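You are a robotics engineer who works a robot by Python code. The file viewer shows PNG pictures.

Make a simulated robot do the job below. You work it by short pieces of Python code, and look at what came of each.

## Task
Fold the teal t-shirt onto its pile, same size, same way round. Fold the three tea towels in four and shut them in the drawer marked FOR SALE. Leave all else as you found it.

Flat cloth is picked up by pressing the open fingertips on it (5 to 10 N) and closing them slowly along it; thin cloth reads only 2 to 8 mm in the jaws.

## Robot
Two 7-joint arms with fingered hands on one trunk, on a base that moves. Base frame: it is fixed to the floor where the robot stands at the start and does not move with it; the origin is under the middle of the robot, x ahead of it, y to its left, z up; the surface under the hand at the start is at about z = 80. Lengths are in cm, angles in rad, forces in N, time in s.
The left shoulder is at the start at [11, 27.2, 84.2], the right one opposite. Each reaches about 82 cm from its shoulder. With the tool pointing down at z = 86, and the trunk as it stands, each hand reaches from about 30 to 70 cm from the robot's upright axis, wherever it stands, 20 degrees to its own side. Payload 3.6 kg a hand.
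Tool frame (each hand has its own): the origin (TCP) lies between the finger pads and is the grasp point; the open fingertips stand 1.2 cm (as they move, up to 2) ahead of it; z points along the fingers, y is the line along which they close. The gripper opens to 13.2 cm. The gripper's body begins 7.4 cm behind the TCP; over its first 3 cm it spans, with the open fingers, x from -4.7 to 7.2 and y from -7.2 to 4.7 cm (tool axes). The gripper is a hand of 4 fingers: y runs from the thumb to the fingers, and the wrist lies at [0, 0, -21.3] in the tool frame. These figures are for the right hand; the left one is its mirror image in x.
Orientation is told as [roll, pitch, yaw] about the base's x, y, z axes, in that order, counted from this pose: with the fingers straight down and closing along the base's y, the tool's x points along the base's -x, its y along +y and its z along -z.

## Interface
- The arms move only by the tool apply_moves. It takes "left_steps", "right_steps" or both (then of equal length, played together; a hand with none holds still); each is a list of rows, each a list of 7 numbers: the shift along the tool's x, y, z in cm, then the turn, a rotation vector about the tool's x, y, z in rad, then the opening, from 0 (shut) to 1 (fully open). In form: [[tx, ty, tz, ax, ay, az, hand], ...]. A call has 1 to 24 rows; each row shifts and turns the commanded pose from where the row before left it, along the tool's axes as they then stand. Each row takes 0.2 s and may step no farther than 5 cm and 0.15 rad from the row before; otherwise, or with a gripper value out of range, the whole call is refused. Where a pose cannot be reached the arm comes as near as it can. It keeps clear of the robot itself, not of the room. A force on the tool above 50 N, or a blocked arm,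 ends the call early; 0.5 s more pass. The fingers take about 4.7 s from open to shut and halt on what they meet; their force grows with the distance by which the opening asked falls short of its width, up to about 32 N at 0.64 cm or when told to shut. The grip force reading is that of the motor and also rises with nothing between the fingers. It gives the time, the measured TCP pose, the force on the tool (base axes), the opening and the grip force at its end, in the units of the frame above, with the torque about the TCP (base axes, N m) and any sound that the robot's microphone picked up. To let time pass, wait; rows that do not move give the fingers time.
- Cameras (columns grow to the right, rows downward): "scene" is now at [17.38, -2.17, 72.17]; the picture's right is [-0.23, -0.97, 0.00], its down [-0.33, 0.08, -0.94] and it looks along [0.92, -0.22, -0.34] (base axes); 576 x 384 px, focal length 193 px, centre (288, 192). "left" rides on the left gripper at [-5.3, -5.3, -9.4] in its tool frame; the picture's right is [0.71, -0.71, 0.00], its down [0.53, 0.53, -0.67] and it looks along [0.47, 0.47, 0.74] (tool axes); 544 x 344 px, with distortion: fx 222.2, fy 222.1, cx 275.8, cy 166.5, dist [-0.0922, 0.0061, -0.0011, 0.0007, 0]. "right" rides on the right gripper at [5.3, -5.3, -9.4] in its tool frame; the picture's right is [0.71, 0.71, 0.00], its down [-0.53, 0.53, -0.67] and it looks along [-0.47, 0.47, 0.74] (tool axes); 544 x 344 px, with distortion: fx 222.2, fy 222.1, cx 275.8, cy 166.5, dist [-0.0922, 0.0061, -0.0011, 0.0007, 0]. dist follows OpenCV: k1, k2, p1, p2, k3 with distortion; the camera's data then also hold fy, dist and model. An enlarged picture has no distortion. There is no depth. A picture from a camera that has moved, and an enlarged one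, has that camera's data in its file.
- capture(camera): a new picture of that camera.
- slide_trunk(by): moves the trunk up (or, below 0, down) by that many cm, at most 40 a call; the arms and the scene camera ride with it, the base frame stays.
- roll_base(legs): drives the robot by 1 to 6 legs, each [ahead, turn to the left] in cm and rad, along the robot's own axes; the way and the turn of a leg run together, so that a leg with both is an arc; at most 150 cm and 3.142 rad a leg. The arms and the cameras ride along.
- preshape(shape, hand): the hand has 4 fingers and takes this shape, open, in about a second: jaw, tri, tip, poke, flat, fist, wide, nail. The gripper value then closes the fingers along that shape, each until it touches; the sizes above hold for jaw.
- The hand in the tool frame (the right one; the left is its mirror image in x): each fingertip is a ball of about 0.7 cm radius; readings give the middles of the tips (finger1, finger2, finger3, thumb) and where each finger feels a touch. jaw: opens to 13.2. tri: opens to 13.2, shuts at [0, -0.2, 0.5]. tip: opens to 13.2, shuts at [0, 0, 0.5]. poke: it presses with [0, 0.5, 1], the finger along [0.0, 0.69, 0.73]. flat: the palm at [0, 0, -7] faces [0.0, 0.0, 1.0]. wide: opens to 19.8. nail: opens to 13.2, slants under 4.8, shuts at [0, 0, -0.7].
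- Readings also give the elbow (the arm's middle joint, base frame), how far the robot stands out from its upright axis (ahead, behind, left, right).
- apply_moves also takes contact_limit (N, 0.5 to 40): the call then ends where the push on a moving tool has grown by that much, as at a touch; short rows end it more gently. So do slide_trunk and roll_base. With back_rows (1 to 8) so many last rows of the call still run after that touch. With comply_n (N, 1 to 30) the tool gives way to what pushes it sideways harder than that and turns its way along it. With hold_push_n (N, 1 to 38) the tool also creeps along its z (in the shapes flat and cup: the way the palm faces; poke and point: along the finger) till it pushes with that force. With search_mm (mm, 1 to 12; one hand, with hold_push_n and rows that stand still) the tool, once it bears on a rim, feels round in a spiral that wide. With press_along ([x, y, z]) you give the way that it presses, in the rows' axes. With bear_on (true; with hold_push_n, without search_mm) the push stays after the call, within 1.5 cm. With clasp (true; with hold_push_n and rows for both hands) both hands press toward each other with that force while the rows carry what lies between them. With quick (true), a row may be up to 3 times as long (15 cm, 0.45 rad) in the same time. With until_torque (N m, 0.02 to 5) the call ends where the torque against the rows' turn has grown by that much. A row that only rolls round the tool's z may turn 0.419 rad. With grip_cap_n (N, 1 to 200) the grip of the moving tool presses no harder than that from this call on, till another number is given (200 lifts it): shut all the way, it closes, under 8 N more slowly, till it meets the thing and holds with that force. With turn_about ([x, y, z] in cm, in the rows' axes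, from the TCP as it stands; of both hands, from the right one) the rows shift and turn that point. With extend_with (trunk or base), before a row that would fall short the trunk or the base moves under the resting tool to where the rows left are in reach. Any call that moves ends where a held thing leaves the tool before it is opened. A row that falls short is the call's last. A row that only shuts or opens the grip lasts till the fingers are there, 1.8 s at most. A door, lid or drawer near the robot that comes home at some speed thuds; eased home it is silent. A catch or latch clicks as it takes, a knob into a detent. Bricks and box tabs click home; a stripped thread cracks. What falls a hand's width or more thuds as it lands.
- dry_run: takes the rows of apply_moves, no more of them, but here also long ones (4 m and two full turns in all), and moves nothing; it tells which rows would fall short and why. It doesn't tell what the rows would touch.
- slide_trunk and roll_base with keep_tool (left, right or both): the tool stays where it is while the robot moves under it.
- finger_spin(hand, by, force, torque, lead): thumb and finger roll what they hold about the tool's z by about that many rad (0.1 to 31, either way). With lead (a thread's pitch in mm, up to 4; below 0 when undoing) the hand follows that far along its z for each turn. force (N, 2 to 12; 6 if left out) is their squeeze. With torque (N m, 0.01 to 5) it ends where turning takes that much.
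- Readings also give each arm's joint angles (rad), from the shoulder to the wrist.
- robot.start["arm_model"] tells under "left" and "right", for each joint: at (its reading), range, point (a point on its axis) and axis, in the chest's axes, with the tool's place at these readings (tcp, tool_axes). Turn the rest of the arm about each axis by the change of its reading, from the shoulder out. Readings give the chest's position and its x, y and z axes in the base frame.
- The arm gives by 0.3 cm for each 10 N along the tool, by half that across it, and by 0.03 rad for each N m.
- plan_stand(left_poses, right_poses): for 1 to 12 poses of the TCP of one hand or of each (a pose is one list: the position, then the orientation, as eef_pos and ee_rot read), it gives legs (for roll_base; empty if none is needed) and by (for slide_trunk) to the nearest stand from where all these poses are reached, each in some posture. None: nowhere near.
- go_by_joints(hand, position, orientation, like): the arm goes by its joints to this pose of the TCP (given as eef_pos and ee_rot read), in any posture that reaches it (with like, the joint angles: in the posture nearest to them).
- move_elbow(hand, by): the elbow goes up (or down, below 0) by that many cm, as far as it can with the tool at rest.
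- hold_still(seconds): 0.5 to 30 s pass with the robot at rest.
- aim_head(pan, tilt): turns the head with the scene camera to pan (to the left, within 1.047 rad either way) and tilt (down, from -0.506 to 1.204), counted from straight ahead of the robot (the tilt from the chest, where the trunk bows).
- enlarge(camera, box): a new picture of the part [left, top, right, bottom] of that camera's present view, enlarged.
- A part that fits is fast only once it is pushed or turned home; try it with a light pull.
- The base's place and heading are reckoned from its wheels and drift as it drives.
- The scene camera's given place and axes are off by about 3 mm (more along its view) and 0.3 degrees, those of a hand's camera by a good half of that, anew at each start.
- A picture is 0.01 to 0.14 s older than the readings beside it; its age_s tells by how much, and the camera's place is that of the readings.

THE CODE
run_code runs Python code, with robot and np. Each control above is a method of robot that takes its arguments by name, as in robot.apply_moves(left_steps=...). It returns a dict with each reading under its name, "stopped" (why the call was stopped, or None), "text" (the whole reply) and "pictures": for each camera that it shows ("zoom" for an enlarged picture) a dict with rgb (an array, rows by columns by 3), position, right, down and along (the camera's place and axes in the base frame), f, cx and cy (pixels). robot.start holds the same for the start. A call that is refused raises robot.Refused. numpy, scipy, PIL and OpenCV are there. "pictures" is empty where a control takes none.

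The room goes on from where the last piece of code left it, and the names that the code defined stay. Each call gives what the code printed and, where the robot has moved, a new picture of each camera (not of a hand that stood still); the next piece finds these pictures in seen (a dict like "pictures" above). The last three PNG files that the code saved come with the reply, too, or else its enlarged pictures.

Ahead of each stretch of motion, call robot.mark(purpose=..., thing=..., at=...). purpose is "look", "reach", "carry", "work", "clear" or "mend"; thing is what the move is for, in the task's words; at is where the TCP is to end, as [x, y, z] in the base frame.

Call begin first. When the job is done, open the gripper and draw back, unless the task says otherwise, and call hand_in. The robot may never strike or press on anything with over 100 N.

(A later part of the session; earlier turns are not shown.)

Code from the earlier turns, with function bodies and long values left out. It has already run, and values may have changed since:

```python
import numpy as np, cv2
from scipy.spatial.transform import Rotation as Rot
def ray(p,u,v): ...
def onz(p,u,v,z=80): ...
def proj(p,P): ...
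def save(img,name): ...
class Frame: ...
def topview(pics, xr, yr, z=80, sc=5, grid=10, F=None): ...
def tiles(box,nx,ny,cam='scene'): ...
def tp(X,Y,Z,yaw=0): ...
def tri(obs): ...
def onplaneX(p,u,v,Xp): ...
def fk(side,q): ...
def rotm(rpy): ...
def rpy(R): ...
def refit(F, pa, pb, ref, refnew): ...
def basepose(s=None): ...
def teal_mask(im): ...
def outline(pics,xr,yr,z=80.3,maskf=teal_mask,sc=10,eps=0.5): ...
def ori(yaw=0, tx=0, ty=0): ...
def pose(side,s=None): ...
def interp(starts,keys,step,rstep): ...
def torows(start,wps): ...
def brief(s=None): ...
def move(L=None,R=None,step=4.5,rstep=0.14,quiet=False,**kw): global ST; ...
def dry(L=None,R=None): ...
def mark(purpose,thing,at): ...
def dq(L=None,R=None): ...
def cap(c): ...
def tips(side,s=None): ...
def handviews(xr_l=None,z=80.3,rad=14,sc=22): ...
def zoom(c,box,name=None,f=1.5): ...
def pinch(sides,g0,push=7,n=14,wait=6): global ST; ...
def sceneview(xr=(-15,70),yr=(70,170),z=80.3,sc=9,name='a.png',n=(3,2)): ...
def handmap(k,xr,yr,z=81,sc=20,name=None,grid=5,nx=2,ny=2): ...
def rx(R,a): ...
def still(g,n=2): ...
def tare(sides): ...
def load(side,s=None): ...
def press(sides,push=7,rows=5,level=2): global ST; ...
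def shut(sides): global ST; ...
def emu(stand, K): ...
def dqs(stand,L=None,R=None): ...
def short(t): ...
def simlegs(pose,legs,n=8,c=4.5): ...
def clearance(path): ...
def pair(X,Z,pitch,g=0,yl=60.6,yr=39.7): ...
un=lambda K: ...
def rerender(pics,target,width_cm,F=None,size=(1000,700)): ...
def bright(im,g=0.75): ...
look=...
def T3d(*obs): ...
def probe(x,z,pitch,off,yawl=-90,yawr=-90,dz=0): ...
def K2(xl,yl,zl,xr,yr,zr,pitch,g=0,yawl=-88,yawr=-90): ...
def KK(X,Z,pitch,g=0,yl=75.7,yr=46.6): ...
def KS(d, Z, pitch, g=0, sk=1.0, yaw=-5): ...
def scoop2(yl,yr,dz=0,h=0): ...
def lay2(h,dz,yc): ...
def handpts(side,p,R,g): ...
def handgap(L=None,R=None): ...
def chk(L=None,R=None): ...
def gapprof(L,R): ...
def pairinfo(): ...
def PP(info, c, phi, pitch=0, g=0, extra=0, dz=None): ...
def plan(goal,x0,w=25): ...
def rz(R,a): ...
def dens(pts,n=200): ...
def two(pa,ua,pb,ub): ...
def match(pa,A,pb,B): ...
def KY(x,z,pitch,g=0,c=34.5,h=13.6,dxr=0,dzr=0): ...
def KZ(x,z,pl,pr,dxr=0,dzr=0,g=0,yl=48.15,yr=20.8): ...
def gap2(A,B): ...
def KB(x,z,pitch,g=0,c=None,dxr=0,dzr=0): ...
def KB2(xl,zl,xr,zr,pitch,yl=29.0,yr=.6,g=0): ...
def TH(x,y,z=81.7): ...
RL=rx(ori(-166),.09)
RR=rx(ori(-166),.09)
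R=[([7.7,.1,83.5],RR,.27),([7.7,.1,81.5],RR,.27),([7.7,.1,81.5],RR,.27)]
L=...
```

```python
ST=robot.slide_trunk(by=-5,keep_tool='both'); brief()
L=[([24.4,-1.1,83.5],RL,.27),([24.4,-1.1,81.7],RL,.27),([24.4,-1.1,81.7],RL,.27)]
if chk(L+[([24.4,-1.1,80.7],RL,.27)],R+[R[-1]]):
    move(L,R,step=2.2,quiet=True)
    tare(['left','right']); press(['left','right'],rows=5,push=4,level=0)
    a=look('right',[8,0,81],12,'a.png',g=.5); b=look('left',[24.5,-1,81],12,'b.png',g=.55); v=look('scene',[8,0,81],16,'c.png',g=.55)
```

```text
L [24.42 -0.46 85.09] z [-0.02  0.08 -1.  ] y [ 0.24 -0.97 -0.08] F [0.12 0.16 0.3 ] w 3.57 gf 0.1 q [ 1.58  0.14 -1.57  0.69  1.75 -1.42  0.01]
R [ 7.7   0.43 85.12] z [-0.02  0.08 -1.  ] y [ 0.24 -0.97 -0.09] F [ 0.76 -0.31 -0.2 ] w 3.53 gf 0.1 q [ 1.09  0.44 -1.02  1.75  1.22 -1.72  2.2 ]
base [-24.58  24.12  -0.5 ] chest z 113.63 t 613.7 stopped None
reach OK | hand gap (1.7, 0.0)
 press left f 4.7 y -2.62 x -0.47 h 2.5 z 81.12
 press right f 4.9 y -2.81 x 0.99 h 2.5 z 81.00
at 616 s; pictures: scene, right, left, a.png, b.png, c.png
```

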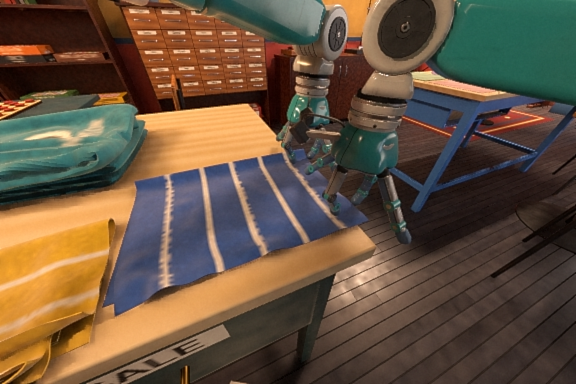

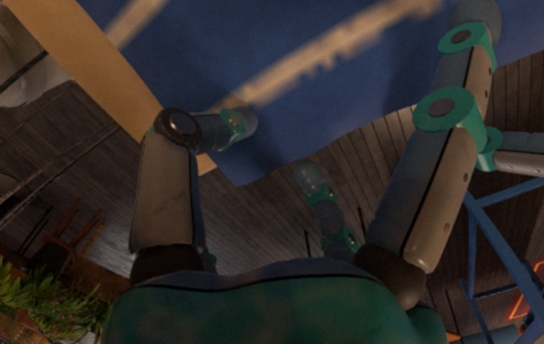

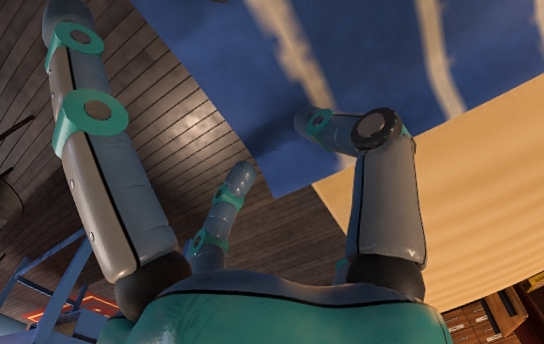

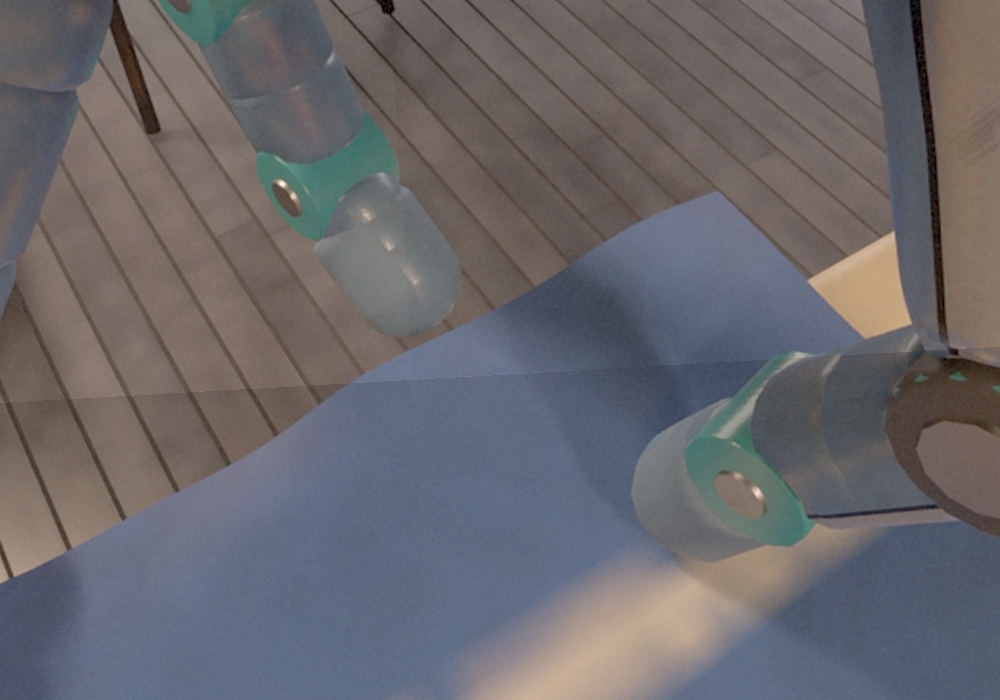

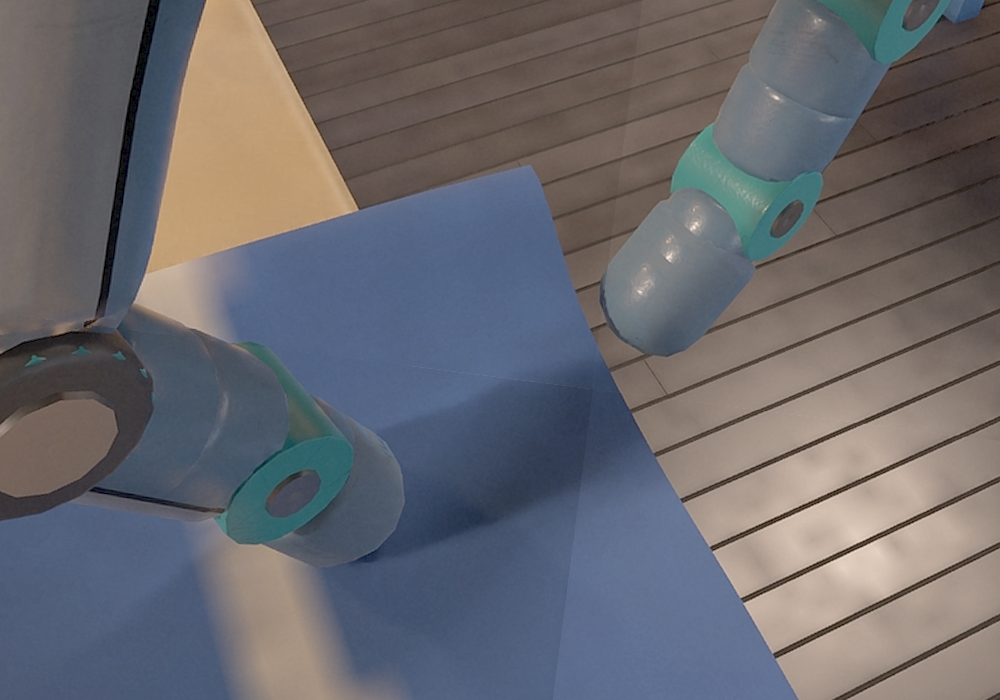

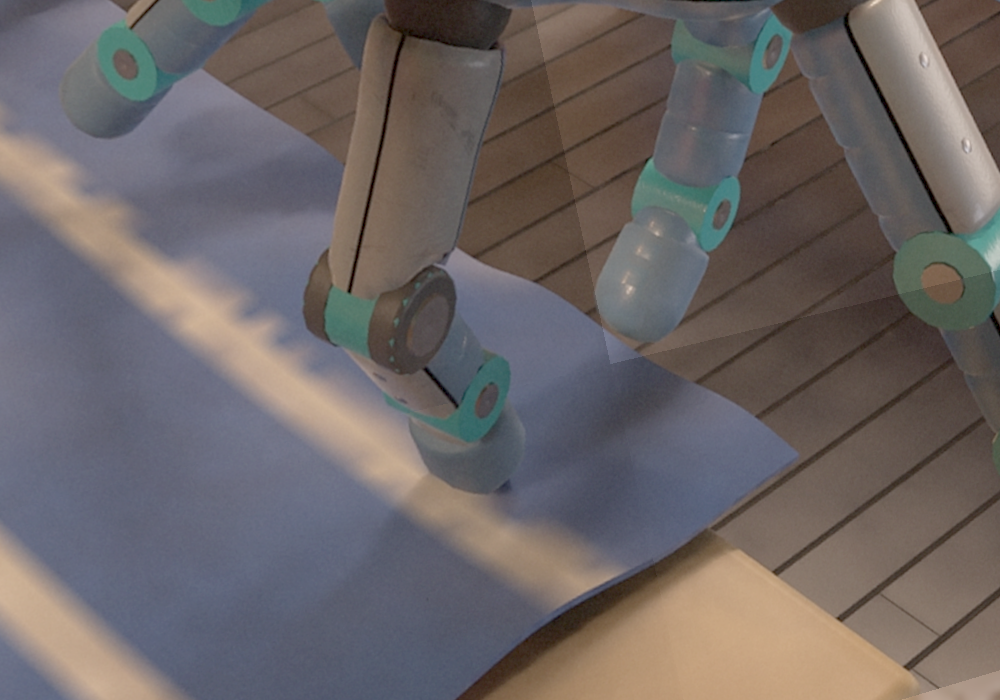

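```python
RT=rx(ori(-166),.45); RM=rx(ori(-166),.27)
def FP(x,y,z,Rm): return (np.array([x,y,z])-Rm@np.array([0,2.48,.49]),Rm,.27)
def path(x,ye,zt): return [FP(x+.15,ye-3.15,zt+.0,RM),FP(x+.15,ye-3.1,zt-1.0,RT),FP(x-.2,ye-1.35,zt-.85,RT),FP(x-.3,ye-1.05,zt+.5,RT)]
L=path(25.0,-.4,80.1); R=path(8.3,.8,79.95)
for k in L: print('thumb',np.round(k[0]+k[1]@np.array([0,-2.48,.49]),2))
if chk(L,R):
    move(L,R,step=.9,rstep=.1,contact_limit=8)
    a=look('right',[8,0,81],12,'a.png',g=.5); b=look('left',[24.5,-1,81],12,'b.png',g=.55); v=look('scene',[8,0,81],16,'c.png',g=.55)
```

```text
thumb [23.99  1.09 81.42]
thumb [24.07  0.83 81.26]
thumb [23.72  2.58 81.41]
thumb [23.62  2.88 82.76]
reach l:1, 2, 3, 4:the arm is stretched:0.5 | hand gap (1.7, 0.0)
at 616 s; pictures: scene
```

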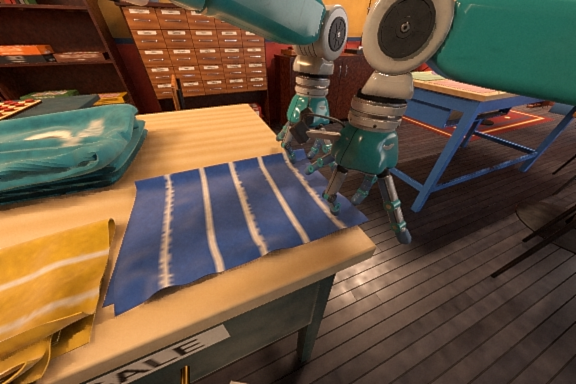

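```python
for tx,a_ in [(8,.45),(12,.45),(16,.45),(12,.4)]:
    RTl=rx(ori(-166,tx),a_); RMl=rx(ori(-166,tx/2),.25); RTr=rx(ori(-166,tx*.6),a_); RMr=rx(ori(-166,tx*.3),.25)
    def path(x,ye,zt,RM,RT): return [FP(x+.15,ye-3.15,zt+.0,RM),FP(x+.15,ye-3.1,zt-.9,RT),FP(x-.2,ye-1.35,zt-.8,RT),FP(x-.3,ye-1.05,zt+.5,RT)]
    L=path(25.0,-.4,80.1,RMl,RTl); R=path(8.3,.8,79.95,RMr,RTr)
    print(tx,a_,short(dq(L,R)),handgap(L,R),[np.round((k[0]+k[1]@np.array([0,-2.48,.49]))[2],2) for k in L+R])
```

```text
8 0.45 l:1, 2, 3, 4:the arm is stretched:0.4 (1.2, 0.5) [np.float64(81.24), np.float64(81.19), np.float64(81.29), np.float64(82.59), np.float64(81.13), np.float64(81.11), np.float64(81.21), np.float64(82.51)]
12 0.45 l:1, 2, 3, 4:the arm is stretched:0.4 (1.2, 0.89) [np.float64(81.2), np.float64(81.09), np.float64(81.19), np.float64(82.49), np.float64(81.1), np.float64(81.05), np.float64(81.15), np.float64(82.45)]
16 0.45 l:1, 2, 3, 4:the arm would meet the robot:0.4 (0.9, 0.56) [np.float64(81.15), np.float64(80.98), np.float64(81.08), np.float64(82.38), np.float64(81.08), np.float64(81.0), np.float64(81.1), np.float64(82.4)]
12 0.4 l:1, 2, 3, 4:the arm is stretched:0.4 (1.2, 0.44) [np.float64(81.2), np.float64(80.86), np.float64(80.96), np.float64(82.26), np.float64(81.1), np.float64(80.83), np.float64(80.93), np.float64(82.23)]
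at 616 s; pictures: scene
```

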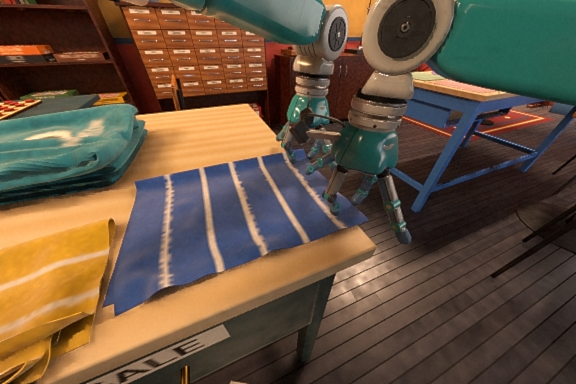

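```python
RT=rx(ori(-166,3),.45); RM=rx(ori(-166,1),.25)
L=path(25.0,-.4,80.1,RM,RT); R=path(8.3,.8,79.95,RM,RT)
b=basepose()
for a_,t,dz in [(0,0,-6),(0,0,-10),(3,-8,0),(2,-12,0),(3.5,-12,0),(4,-6,0),(2,-8,-5)]:
    e=simlegs(tuple(b),[[a_,np.radians(t)]]); S=(e[-1][0],e[-1][1],np.degrees(e[-1][2]),dz)
    print(a_,t,dz,clearance(e),short(dqs(S,L,R)))
```

```text
0 0 -6 (np.float64(5.5), np.float64(24.6)) l:1, 2, 3, 4:the arm is stretched:5.1
0 0 -10 (np.float64(5.5), np.float64(24.6)) l:1, 2, 3, 4:the arm would meet the robot:7.1
3 -8 0 (np.float64(2.4), np.float64(21.7)) OK
2 -12 0 (np.float64(3.2), np.float64(22.4)) OK
3.5 -12 0 (np.float64(1.7), np.float64(21.2)) OK
4 -6 0 (np.float64(1.5), np.float64(20.9)) l:2:the arm would meet the robot:0.2
2 -8 -5 (np.float64(3.4), np.float64(22.6)) OK
at 616 s; pictures: scene
```

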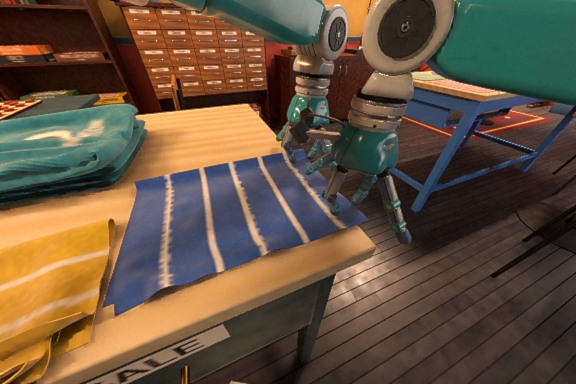

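```python
for a_,t,dz in [(0,-10,0),(0,-14,0),(1,-10,0),(1,-13,0),(0,-18,0)]:
    e=simlegs(tuple(b),[[a_,np.radians(t)]]); S=(e[-1][0],e[-1][1],np.degrees(e[-1][2]),dz)
    print(a_,t,dz,clearance(e),short(dqs(S,L,R)))
```

```text
0 -10 0 (np.float64(5.3), np.float64(24.1)) l:2, 3, 4:the arm is stretched:0.4
0 -14 0 (np.float64(5.0), np.float64(23.9)) OK
1 -10 0 (np.float64(4.3), np.float64(23.3)) l:2:the arm is stretched:0.3
1 -13 0 (np.float64(4.1), np.float64(23.2)) OK
0 -18 0 (np.float64(4.5), np.float64(23.7)) OK
at 616 s; pictures: scene
```

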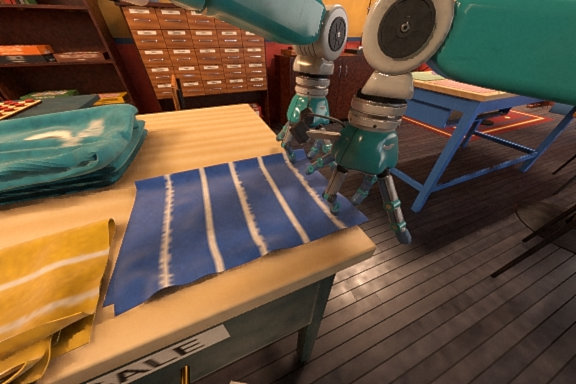

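```python
move([([24.4,-1.1,82.3],RL,.27)],[([7.7,.1,82.2],RR,.27)],quiet=True)
ST=robot.roll_base(legs=[[0.5,float(np.radians(-16))]],keep_tool='both'); brief()
save(handviews(z=80.2,rad=9,sc=30),'a.png'); print(np.round(tips('left'),1),np.round(tips('right'),1))
chk(L,R)
```

```text
L [24.48 -1.09 82.08] z [-0.02  0.08 -1.  ] y [ 0.24 -0.97 -0.09] F [0.14 0.52 0.1 ] w 3.38 gf 0.0 q [ 1.46  0.59 -1.59  1.25  1.67 -1.31  0.39]
R [ 7.74  0.04 82.03] z [-0.03  0.09 -1.  ] y [ 0.24 -0.97 -0.09] F [ 0.42 -0.44 -0.4 ] w 3.57 gf 0.1 q [ 1.17  0.16 -1.11  1.42  1.18 -1.65  1.92]
base [-23.35  25.04  -0.78] chest z 113.74 t 620.1 stopped None
[[15.2 -3.4 83. ]
 [25.  -3.4 81.3]
 [33.7  1.2 82.8]
 [23.9  1.3 81.7]] [[17.1  2.3 82.8]
 [ 8.3 -2.2 81.3]
 [-1.2 -2.2 82.7]
 [ 7.1  2.4 81.8]]
reach OK | hand gap (1.7, 0.0)
at 620 s; pictures: scene, right, left, a.png
```

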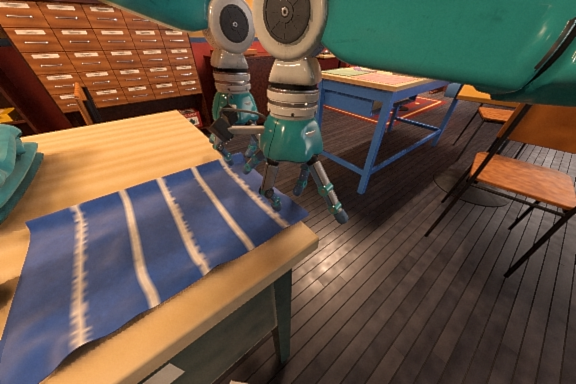

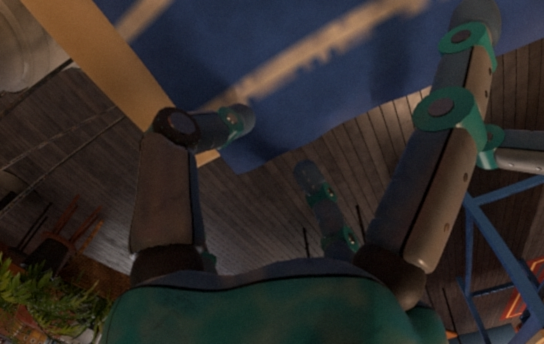

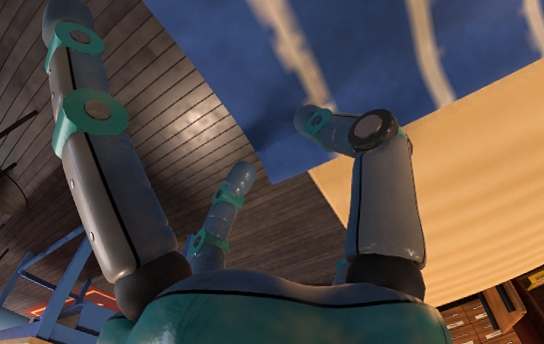

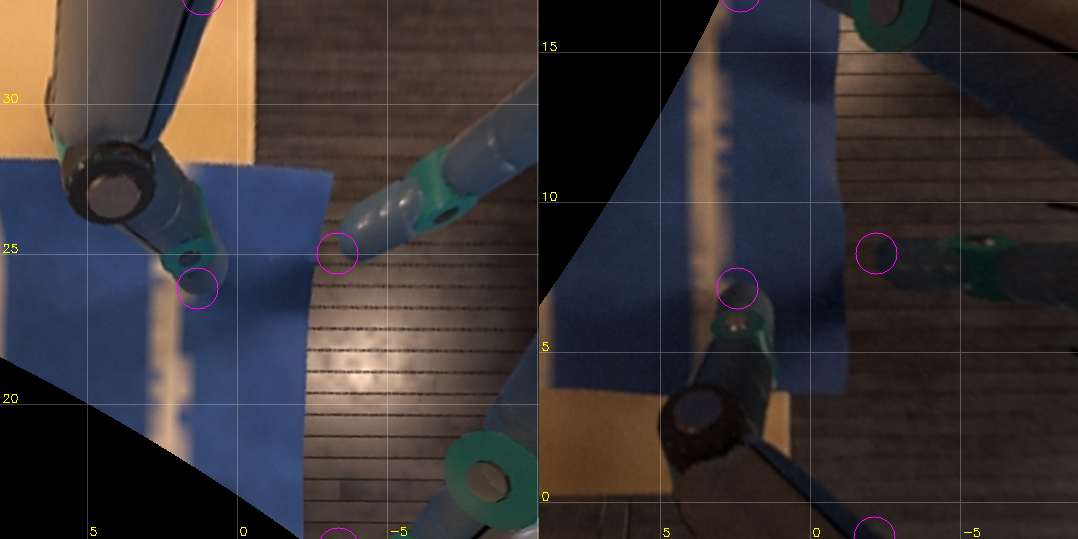

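```python
brief()
for k in L: print('L',np.round(k[0],2),k[2])
for k in R: print('R',np.round(k[0],2),k[2])
```

```text
L [24.48 -1.09 82.08] z [-0.02  0.08 -1.  ] y [ 0.24 -0.97 -0.09] F [0.14 0.52 0.1 ] w 3.38 gf 0.0 q [ 1.46  0.59 -1.59  1.25  1.67 -1.31  0.39]
R [ 7.74  0.04 82.03] z [-0.03  0.09 -1.  ] y [ 0.24 -0.97 -0.09] F [ 0.42 -0.44 -0.4 ] w 3.57 gf 0.1 q [ 1.17  0.16 -1.11  1.42  1.18 -1.65  1.92]
base [-23.35  25.04  -0.78] chest z 113.74 t 620.1 stopped None
L [24.58 -1.34 81.18] 0.27
L [24.58 -1.54 80.69] 0.27
L [24.23  0.21 80.79] 0.27
L [24.13  0.51 82.09] 0.27
R [ 7.88 -0.14 81.03] 0.27
R [ 7.88 -0.34 80.54] 0.27
R [ 7.53  1.41 80.64] 0.27
R [ 7.43  1.71 81.94] 0.27
at 620 s; pictures: none, as the robot has not moved
```

```python
save(handviews(),'a.png')
v=look('scene',(15,12,80),60,'b.png')
```

```text
at 620 s; pictures: a.png, b.png
```

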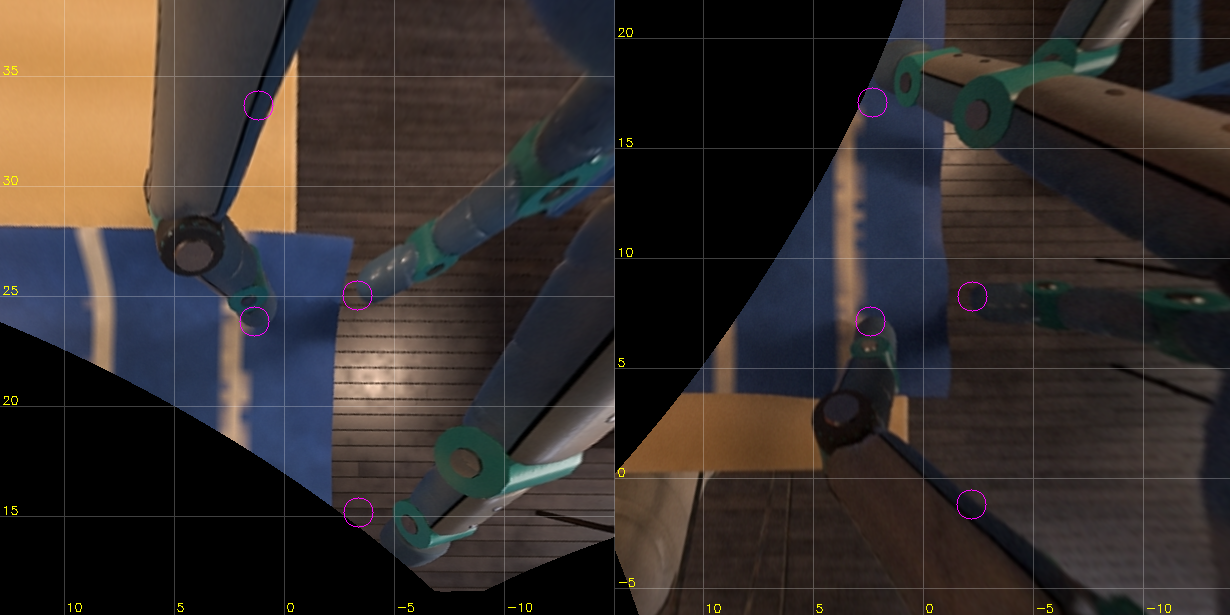

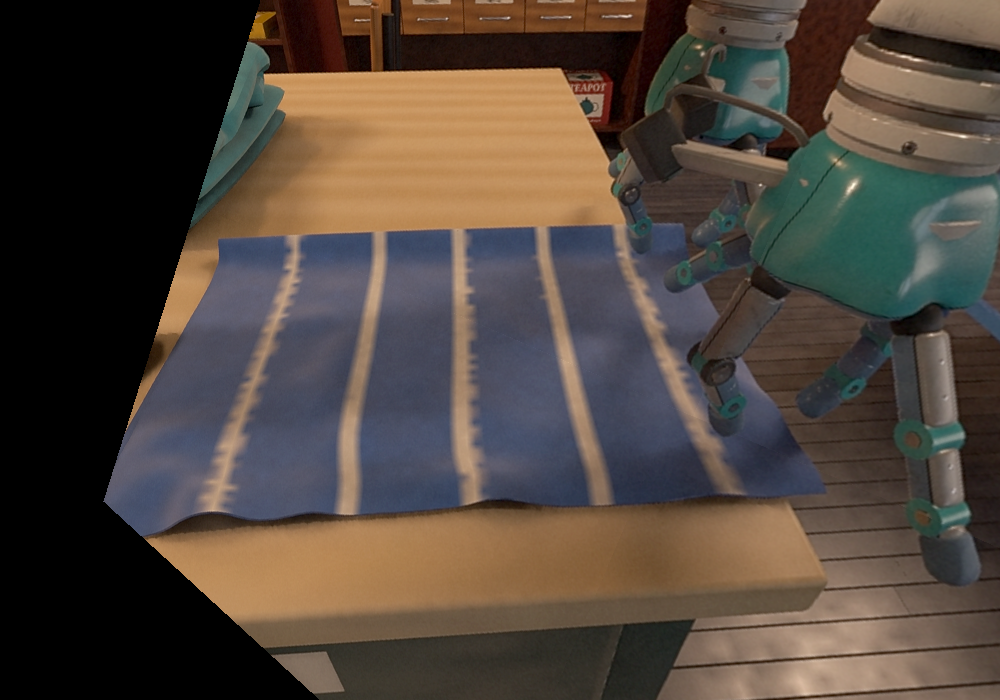

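```python
L=path(25.0,-.5,80.1,RM,RT); R=path(8.3,.7,79.95,RM,RT)
print(chk(L,R))
mark('reach','blue tea towel',L[-1][0])
move(L,R,step=.9,rstep=.1,contact_limit=8)
print(tips('left'),tips('right'))
ims=[bright(cap(k)['rgb'],.7) for k in ('left','right')]
save(np.hstack([cv2.resize(i,None,fx=1.5,fy=1.5) for i in ims]),'a.png')
v=look('scene',(15,0,81),40,'b.png')
```

```text
reach OK | hand gap (1.7, 0.0)
True
L [24.05  0.4  82.15] z [-0.06  0.42 -0.91] y [ 0.24 -0.88 -0.42] F [0.16 0.38 0.  ] w 3.38 gf 0.1 q [ 1.47  0.33 -1.61  0.81  1.76 -1.67  0.2 ]
R [ 7.4   1.57 81.9 ] z [-0.06  0.42 -0.91] y [ 0.24 -0.87 -0.42] F [ 0.19 -0.76 -0.1 ] w 3.57 gf 0.0 q [ 1.06  0.17 -0.97  1.32  1.37 -1.59  1.73]
base [-23.35  25.04  -0.78] chest z 113.74 t 622.7 stopped None
   > left joints allow a turn about the tool's z of: [3.142, -2.793]
   > right joints allow a turn about the tool's z of: [1.222, -4.712]
[[14.82 -2.2  82.57]
 [24.58 -1.46 80.67]
 [33.28  2.39 83.3 ]
 [23.43  2.79 82.67]] [[16.75  3.55 83.18]
 [ 7.92 -0.3  80.43]
 [-1.49 -0.82 82.04]
 [ 6.76  3.88 82.5 ]]
at 623 s; pictures: scene, right, left, a.png, b.png
```

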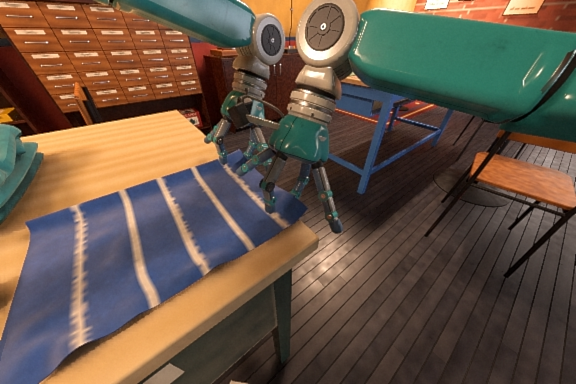

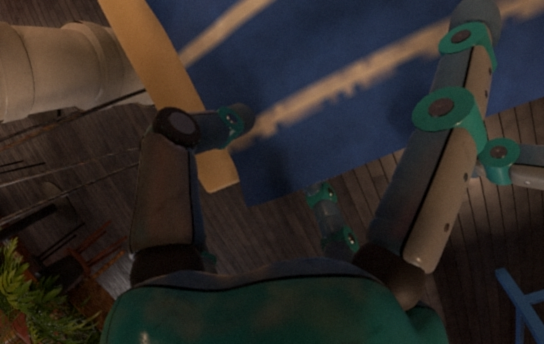

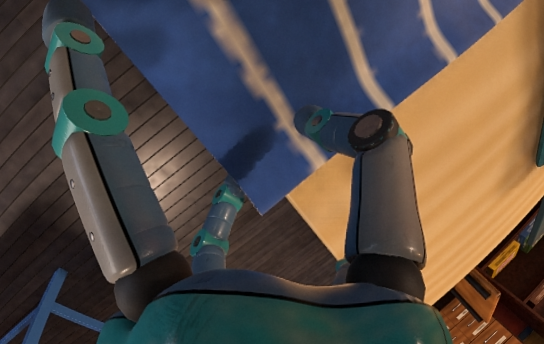

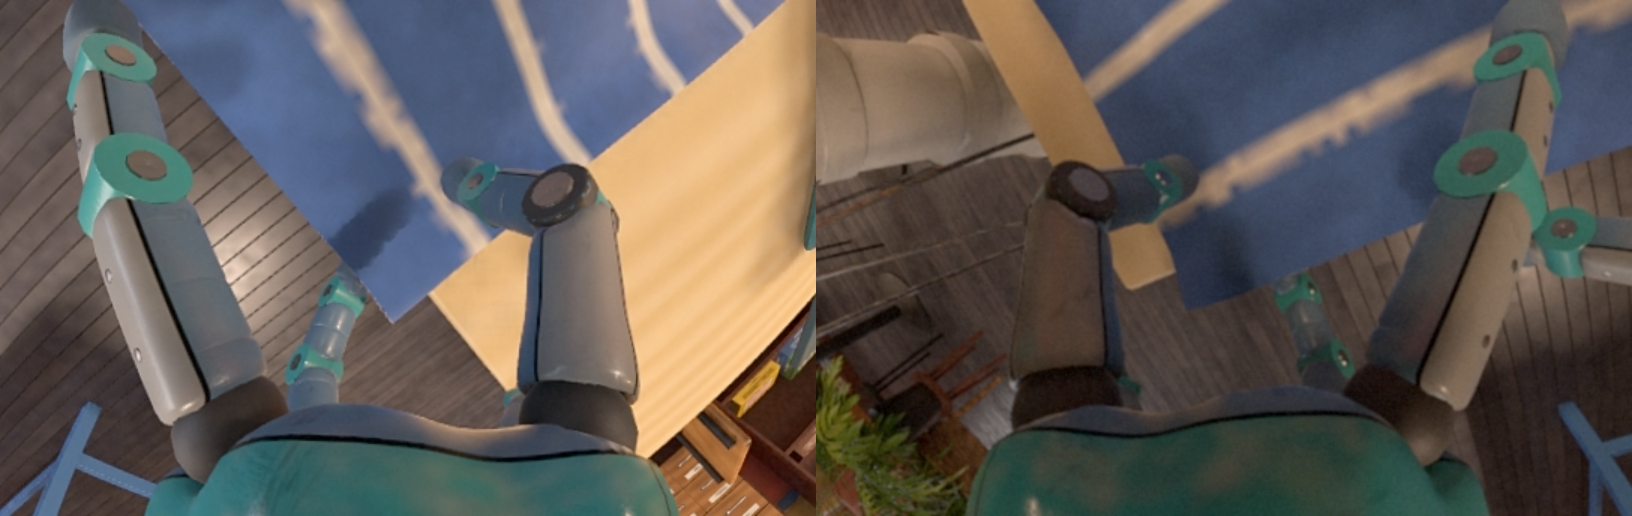

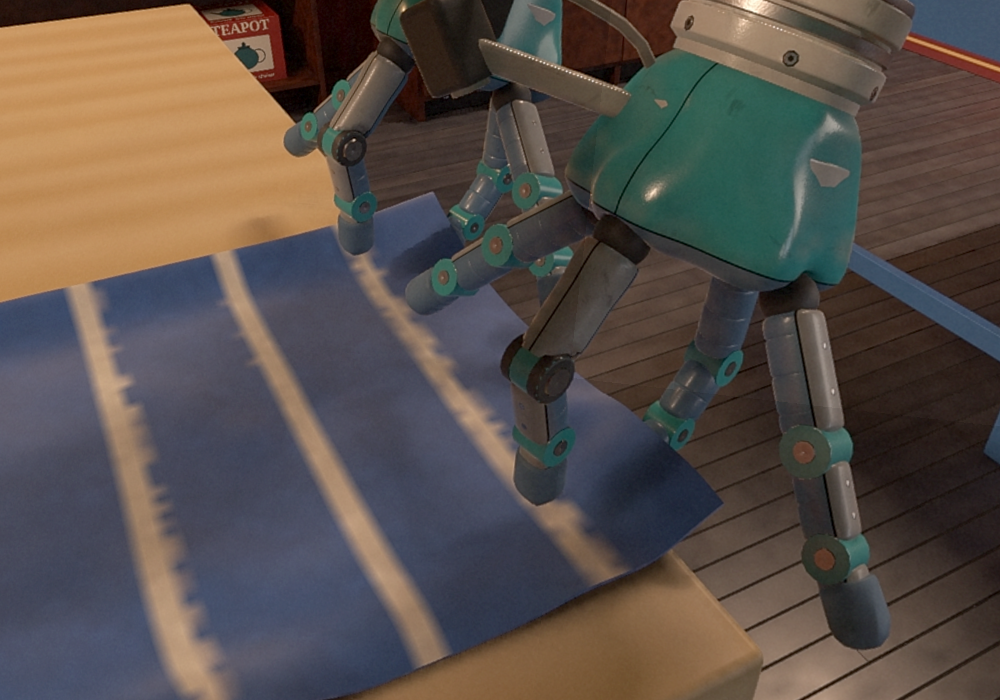

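```python
shut(['left','right'])
ims=[bright(cap(k)['rgb'],.7) for k in ('left','right')]
save(np.hstack([cv2.resize(i,None,fx=1.5,fy=1.5) for i in ims]),'a.png')
v=look('scene',(15,0,81),40,'b.png')
```

```text
L [24.07  0.39 82.14] z [-0.06  0.42 -0.91] y [ 0.24 -0.88 -0.42] F [0.12 0.16 0.  ] w 0.0 gf 31.7 q [ 1.47  0.33 -1.61  0.81  1.76 -1.67  0.2 ]
R [ 7.43  1.61 81.91] z [-0.06  0.42 -0.91] y [ 0.24 -0.87 -0.42] F [ 0.53 -0.64  0.  ] w 0.84 gf 31.9 q [ 1.06  0.17 -0.97  1.32  1.37 -1.59  1.73]
base [-23.35  25.04  -0.78] chest z 113.74 t 625.5 stopped None
   > left joints allow a turn about the tool's z of: [3.142, -2.793]
   > right joints allow a turn about the tool's z of: [1.222, -4.712]
left [[-8.11, 0.0, 0.06], [0.04, 0.94, 0.9], [8.07, -0.04, 0.22], [-0.04, -0.24, 0.62]]
right [[8.2, 0.02, 0.12], [-0.04, 1.56, 0.33], [-8.49, 0.04, -0.11], [0.04, 0.29, 0.33]]
at 626 s; pictures: scene, right, left, a.png, b.png
```

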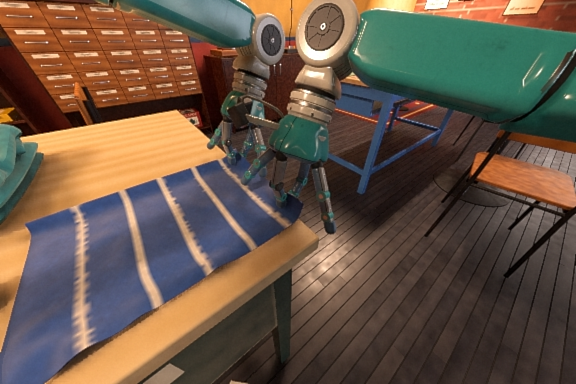

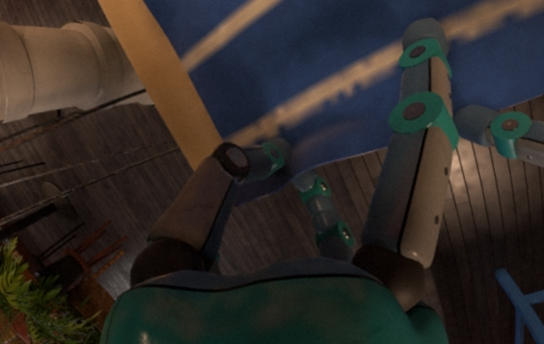

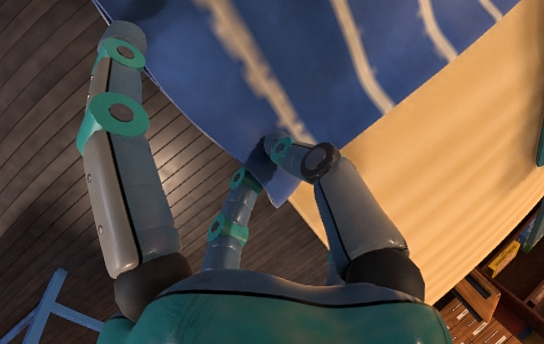

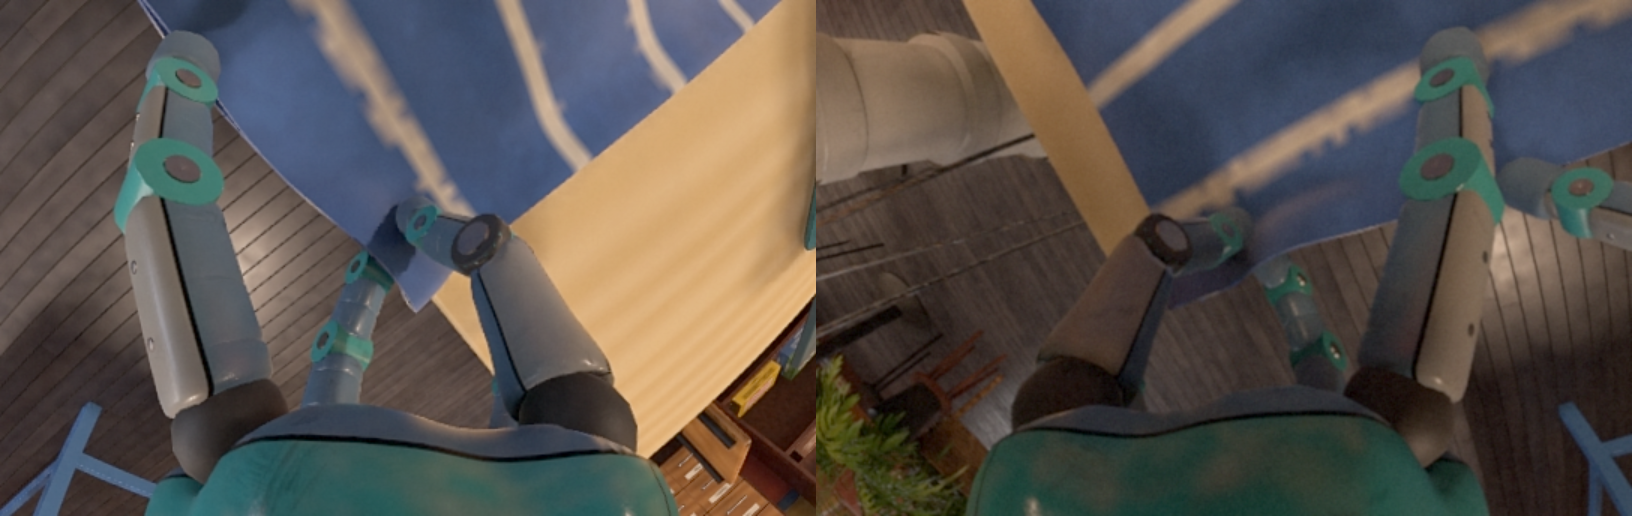

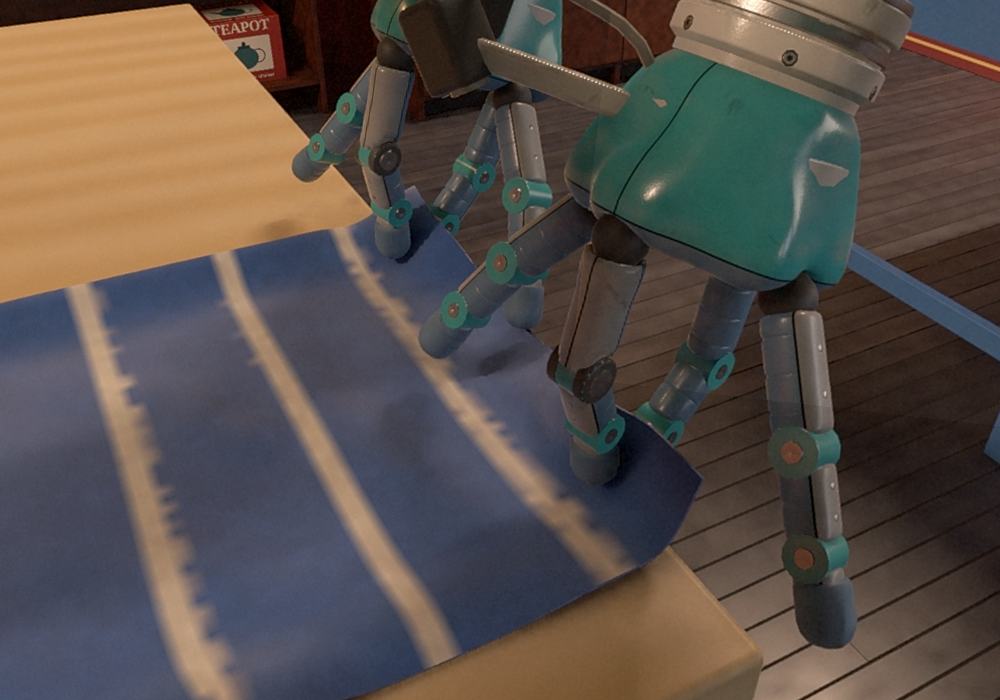

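```python
pl,Rl=pose('left'); pr,Rr=pose('right')
R0=ori(-166)
L=[(pl+[0,.3,1.5],rx(R0,.4),0),(pl+[0,1.5,5],rx(R0,.15),0),(pl+[0,2.5,8],R0,0)]
R=[(pr+[0,.3,1.5],rx(R0,.4),0),(pr+[0,1.5,5],rx(R0,.15),0),(pr+[0,2.5,8],R0,0)]
print(chk(L,R))
mark('work','blue tea towel',L[-1][0])
move(L,R,step=2,rstep=.1)
ims=[bright(cap(k)['rgb'],.7) for k in ('left','right')]
save(np.hstack([cv2.resize(i,None,fx=1.5,fy=1.5) for i in ims]),'a.png')
v=look('scene',(15,5,85),45,'b.png')
```

```text
reach l:2, 3:the arm is stretched:3.0 | hand gap (-0.5, 0.73)
False
L [22.08 -1.79 83.  ] z [-0.04  0.52 -0.86] y [ 0.16 -0.84 -0.52] F [-41.1   14.83   9.4 ] w 0.0 gf 32.3 q [ 1.51 -0.03 -1.85  0.19  1.94 -1.82  2.76]
R [ 8.55 -1.68 83.02] z [ 0.03  0.52 -0.86] y [ 0.17 -0.85 -0.51] F [ 42.45 -15.2   -9.4 ] w 0.61 gf 32.1 q [ 1.09  0.28 -0.98  1.3   1.54 -1.47 -1.2 ]
base [-23.35  25.04  -0.78] chest z 113.56 t 632.8 stopped None
   > left hand out of reach, approached as far as the arm can: row 13 (row 13: the arm is stretched; short by 0.4 cm and 0.035 rad)
   > left joints allow a turn about the tool's z of: [5.76, -0.175]
   > right joints allow a turn about the tool's z of: [4.189, -1.745]
at 633 s; pictures: scene, right, left, a.png, b.png
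```

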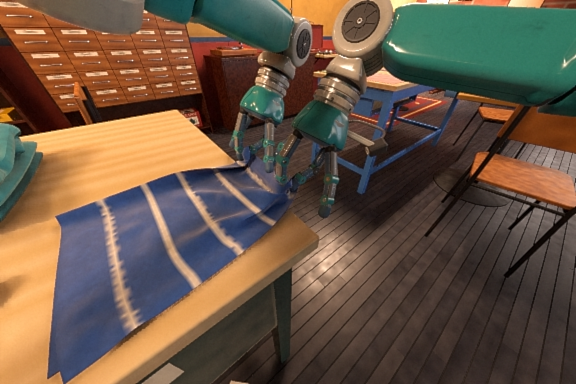

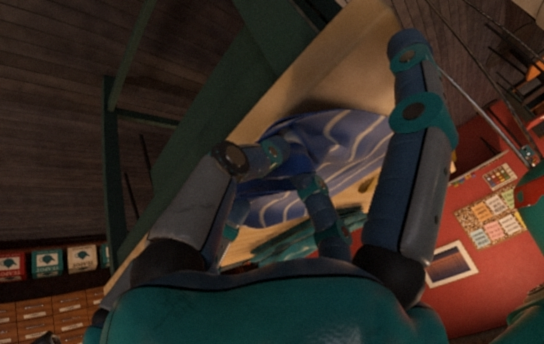

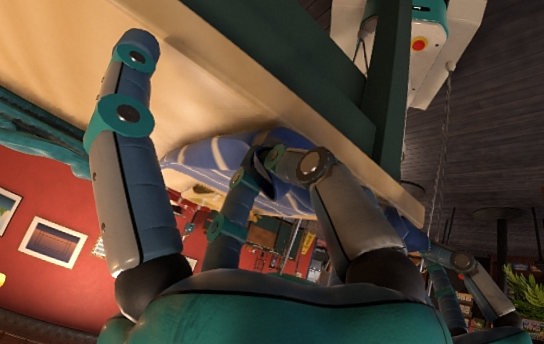

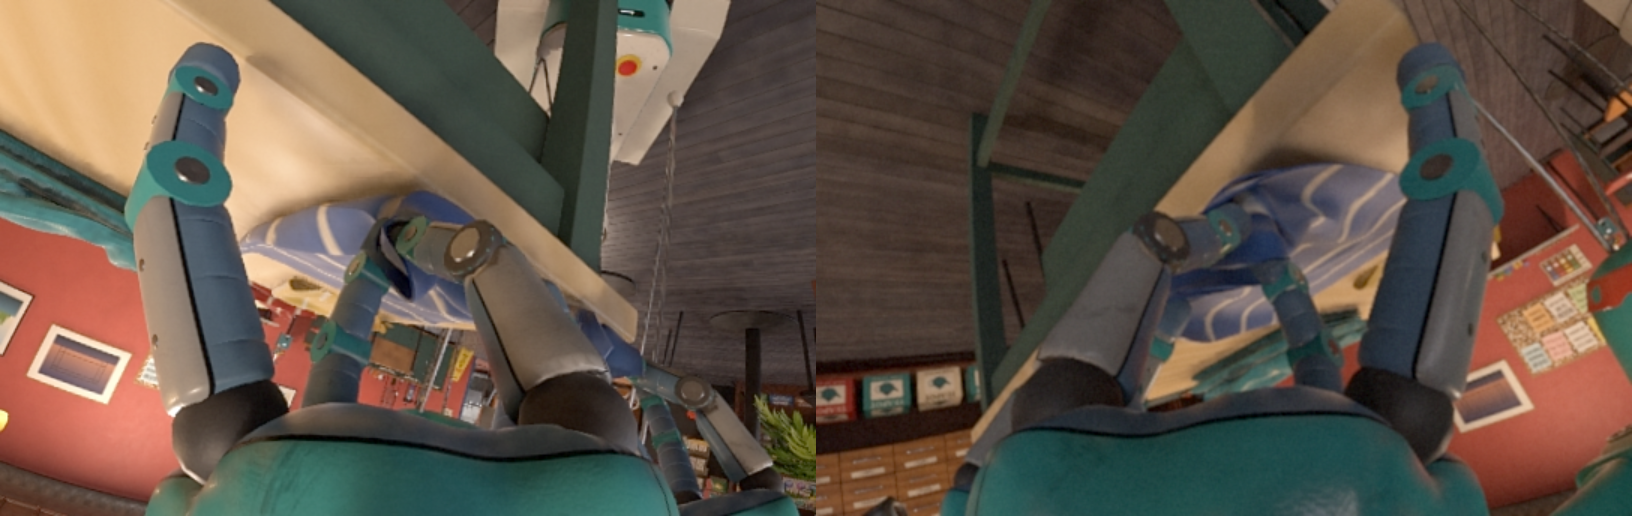

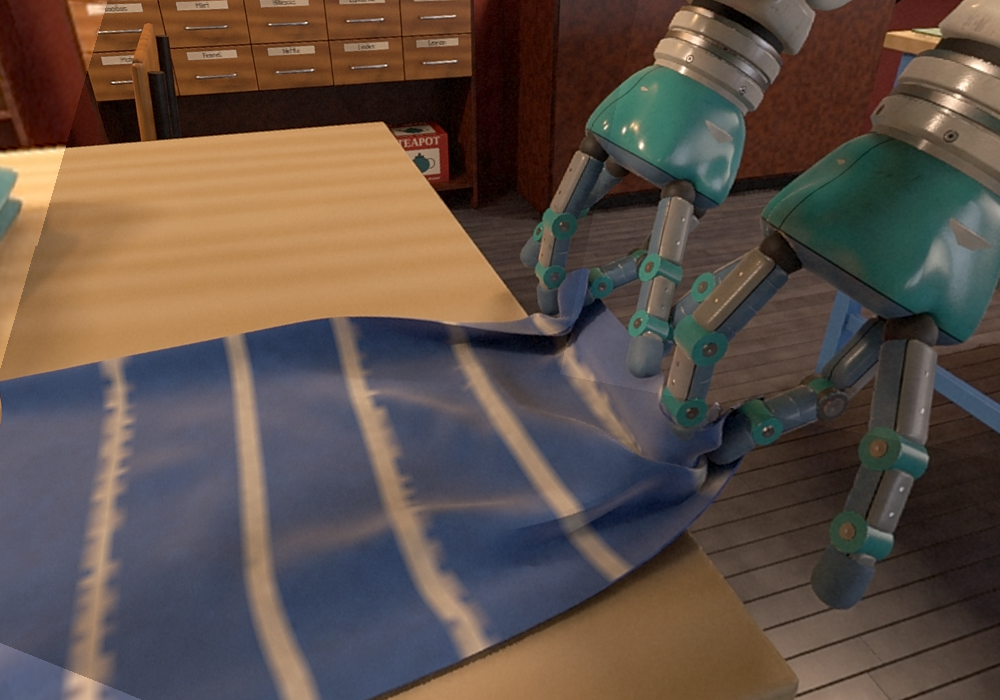

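```python
Rbad=R0.copy()
R0=np.diag([-1.,1.,-1.])
brief()
print(np.round(tips('left'),1)); print(np.round(tips('right'),1))
# rebuild the rows that were sent
def wrong(Rt): return Rt@R0.T@Rbad
st={'left':(pl,wrong(Rl)),'right':(pr,wrong(Rr))}
w=interp(st,{'left':L,'right':R},2,.1)
ROWS={k:torows(st[k],w[k]) for k in w}
PATH={}
for k,(p,Rm) in (('left',(pl,Rl)),('right',(pr,Rr))):
    out=[(p.copy(),Rm.copy())]
    for r in ROWS[k]:
        p=p+Rm@np.array(r[:3]); Rm=Rm@Rot.from_rotvec(r[3:6]).as_matrix(); out.append((p.copy(),Rm.copy()))
    PATH[k]=out
    print(k,len(ROWS[k]))
    for i,(p,Rm) in enumerate(out):
        if i%2==0 or i==len(out)-1: print(i,np.round(p,1),'yaw',round(np.degrees(np.arctan2(-Rm[0,1],Rm[1,1]))),'z',np.round(Rm[:,2],2))
    p,Rm=pose(k); print(' now',np.round(p,1),'yaw',round(np.degrees(np.arctan2(-Rm[0,1],Rm[1,1]))),'z',np.round(Rm[:,2],2))
v=look('scene',(15,-1,85),28,'b.png')
```

```text
L [22.08 -1.79 83.  ] z [-0.04  0.52 -0.86] y [0.08 0.86 0.51] F [-41.1   14.83   9.4 ] w 0.0 gf 32.3 q [ 1.51 -0.03 -1.85  0.19  1.94 -1.82  2.76]
R [ 8.55 -1.68 83.02] z [ 0.03  0.52 -0.86] y [0.07 0.85 0.52] F [ 42.45 -15.2   -9.4 ] w 0.61 gf 32.1 q [ 1.09  0.28 -0.98  1.3   1.54 -1.47 -1.2 ]
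base [-23.35  25.04  -0.78] chest z 113.56 t 632.8 stopped None
   > left hand out of reach, approached as far as the arm can: row 13 (row 13: the arm is stretched; short by 0.4 cm and 0.035 rad)
   > left joints allow a turn about the tool's z of: [5.76, -0.175]
   > right joints allow a turn about the tool's z of: [4.189, -1.745]
[[29.5 -1.9 82.1]
 [22.1 -0.4 82.8]
 [13.7 -1.3 83.6]
 [22.1 -1.4 82.9]]
[[ 1.1 -0.9 82.8]
 [ 8.6 -0.2 83.5]
 [16.1 -2.1 82.6]
 [ 8.5 -1.4 82.8]]
left 34
0 [24.1  0.4 82.1] yaw -165 z [-0.06  0.42 -0.91]
2 [24.1  0.3 82.2] yaw -153 z [-0.05  0.41 -0.91]
4 [24.1  0.2 82.2] yaw -141 z [-0.05  0.41 -0.91]
6 [24.1  0.1 82.3] yaw -129 z [-0.04  0.41 -0.91]
8 [24.   0.  82.3] yaw -118 z [-0.04  0.41 -0.91]
10 [24.  -0.1 82.4] yaw -107 z [-0.03  0.41 -0.91]
12 [24.  -0.2 82.5] yaw -97 z [-0.02  0.41 -0.91]
14 [24.  -0.2 82.5] yaw -86 z [-0.02  0.41 -0.91]
16 [24.  -0.3 82.6] yaw -76 z [-0.01  0.42 -0.91]
18 [24.  -0.4 82.6] yaw -66 z [-0.01  0.42 -0.91]
20 [24.  -0.5 82.7] yaw -55 z [-0.01  0.43 -0.9 ]
22 [24.  -0.6 82.7] yaw -44 z [-0.01  0.43 -0.9 ]
24 [24.  -0.7 82.8] yaw -32 z [-0.    0.44 -0.9 ]
26 [24.  -0.8 82.8] yaw -20 z [-0.01  0.44 -0.9 ]
28 [24.  -0.9 82.9] yaw -8 z [-0.01  0.45 -0.9 ]
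30 [23.9 -2.1 83.4] yaw -2 z [-0.01  0.52 -0.85]
32 [23.7 -4.4 84.3] yaw -2 z [-0.    0.66 -0.76]
34 [23.4 -7.3 85.5] yaw -2 z [ 0.    0.76 -0.65]
 now [22.1 -1.8 83. ] yaw -6 z [-0.04  0.52 -0.86]
right 34
0 [ 7.4  1.6 81.9] yaw -165 z [-0.06  0.42 -0.91]
2 [ 7.4  1.5 82. ] yaw -152 z [-0.05  0.42 -0.91]
4 [ 7.4  1.4 82. ] yaw -140 z [-0.05  0.42 -0.91]
6 [ 7.4  1.3 82.1] yaw -129 z [-0.04  0.41 -0.91]
8 [ 7.4  1.2 82.1] yaw -118 z [-0.04  0.41 -0.91]
10 [ 7.4  1.1 82.2] yaw -107 z [-0.03  0.41 -0.91]
12 [ 7.4  1.1 82.2] yaw -97 z [-0.02  0.42 -0.91]
14 [ 7.4  1.  82.3] yaw -86 z [-0.02  0.42 -0.91]
16 [ 7.4  0.9 82.3] yaw -76 z [-0.01  0.42 -0.91]
18 [ 7.4  0.8 82.4] yaw -66 z [-0.01  0.43 -0.9 ]
20 [ 7.4  0.7 82.4] yaw -55 z [-0.01  0.43 -0.9 ]
22 [ 7.4  0.6 82.5] yaw -44 z [-0.01  0.44 -0.9 ]
24 [ 7.4  0.5 82.5] yaw -32 z [-0.    0.44 -0.9 ]
26 [ 7.4  0.4 82.6] yaw -20 z [-0.01  0.45 -0.9 ]
28 [ 7.3  0.3 82.6] yaw -8 z [-0.01  0.45 -0.89]
30 [ 7.2 -0.9 83.1] yaw -2 z [-0.01  0.53 -0.85]
32 [ 7.  -3.1 84. ] yaw -2 z [-0.    0.66 -0.75]
34 [ 6.8 -6.1 85.2] yaw -2 z [ 0.    0.76 -0.64]
 now [ 8.6 -1.7 83. ] yaw -5 z [ 0.03  0.52 -0.86]
at 633 s; pictures: b.png
```

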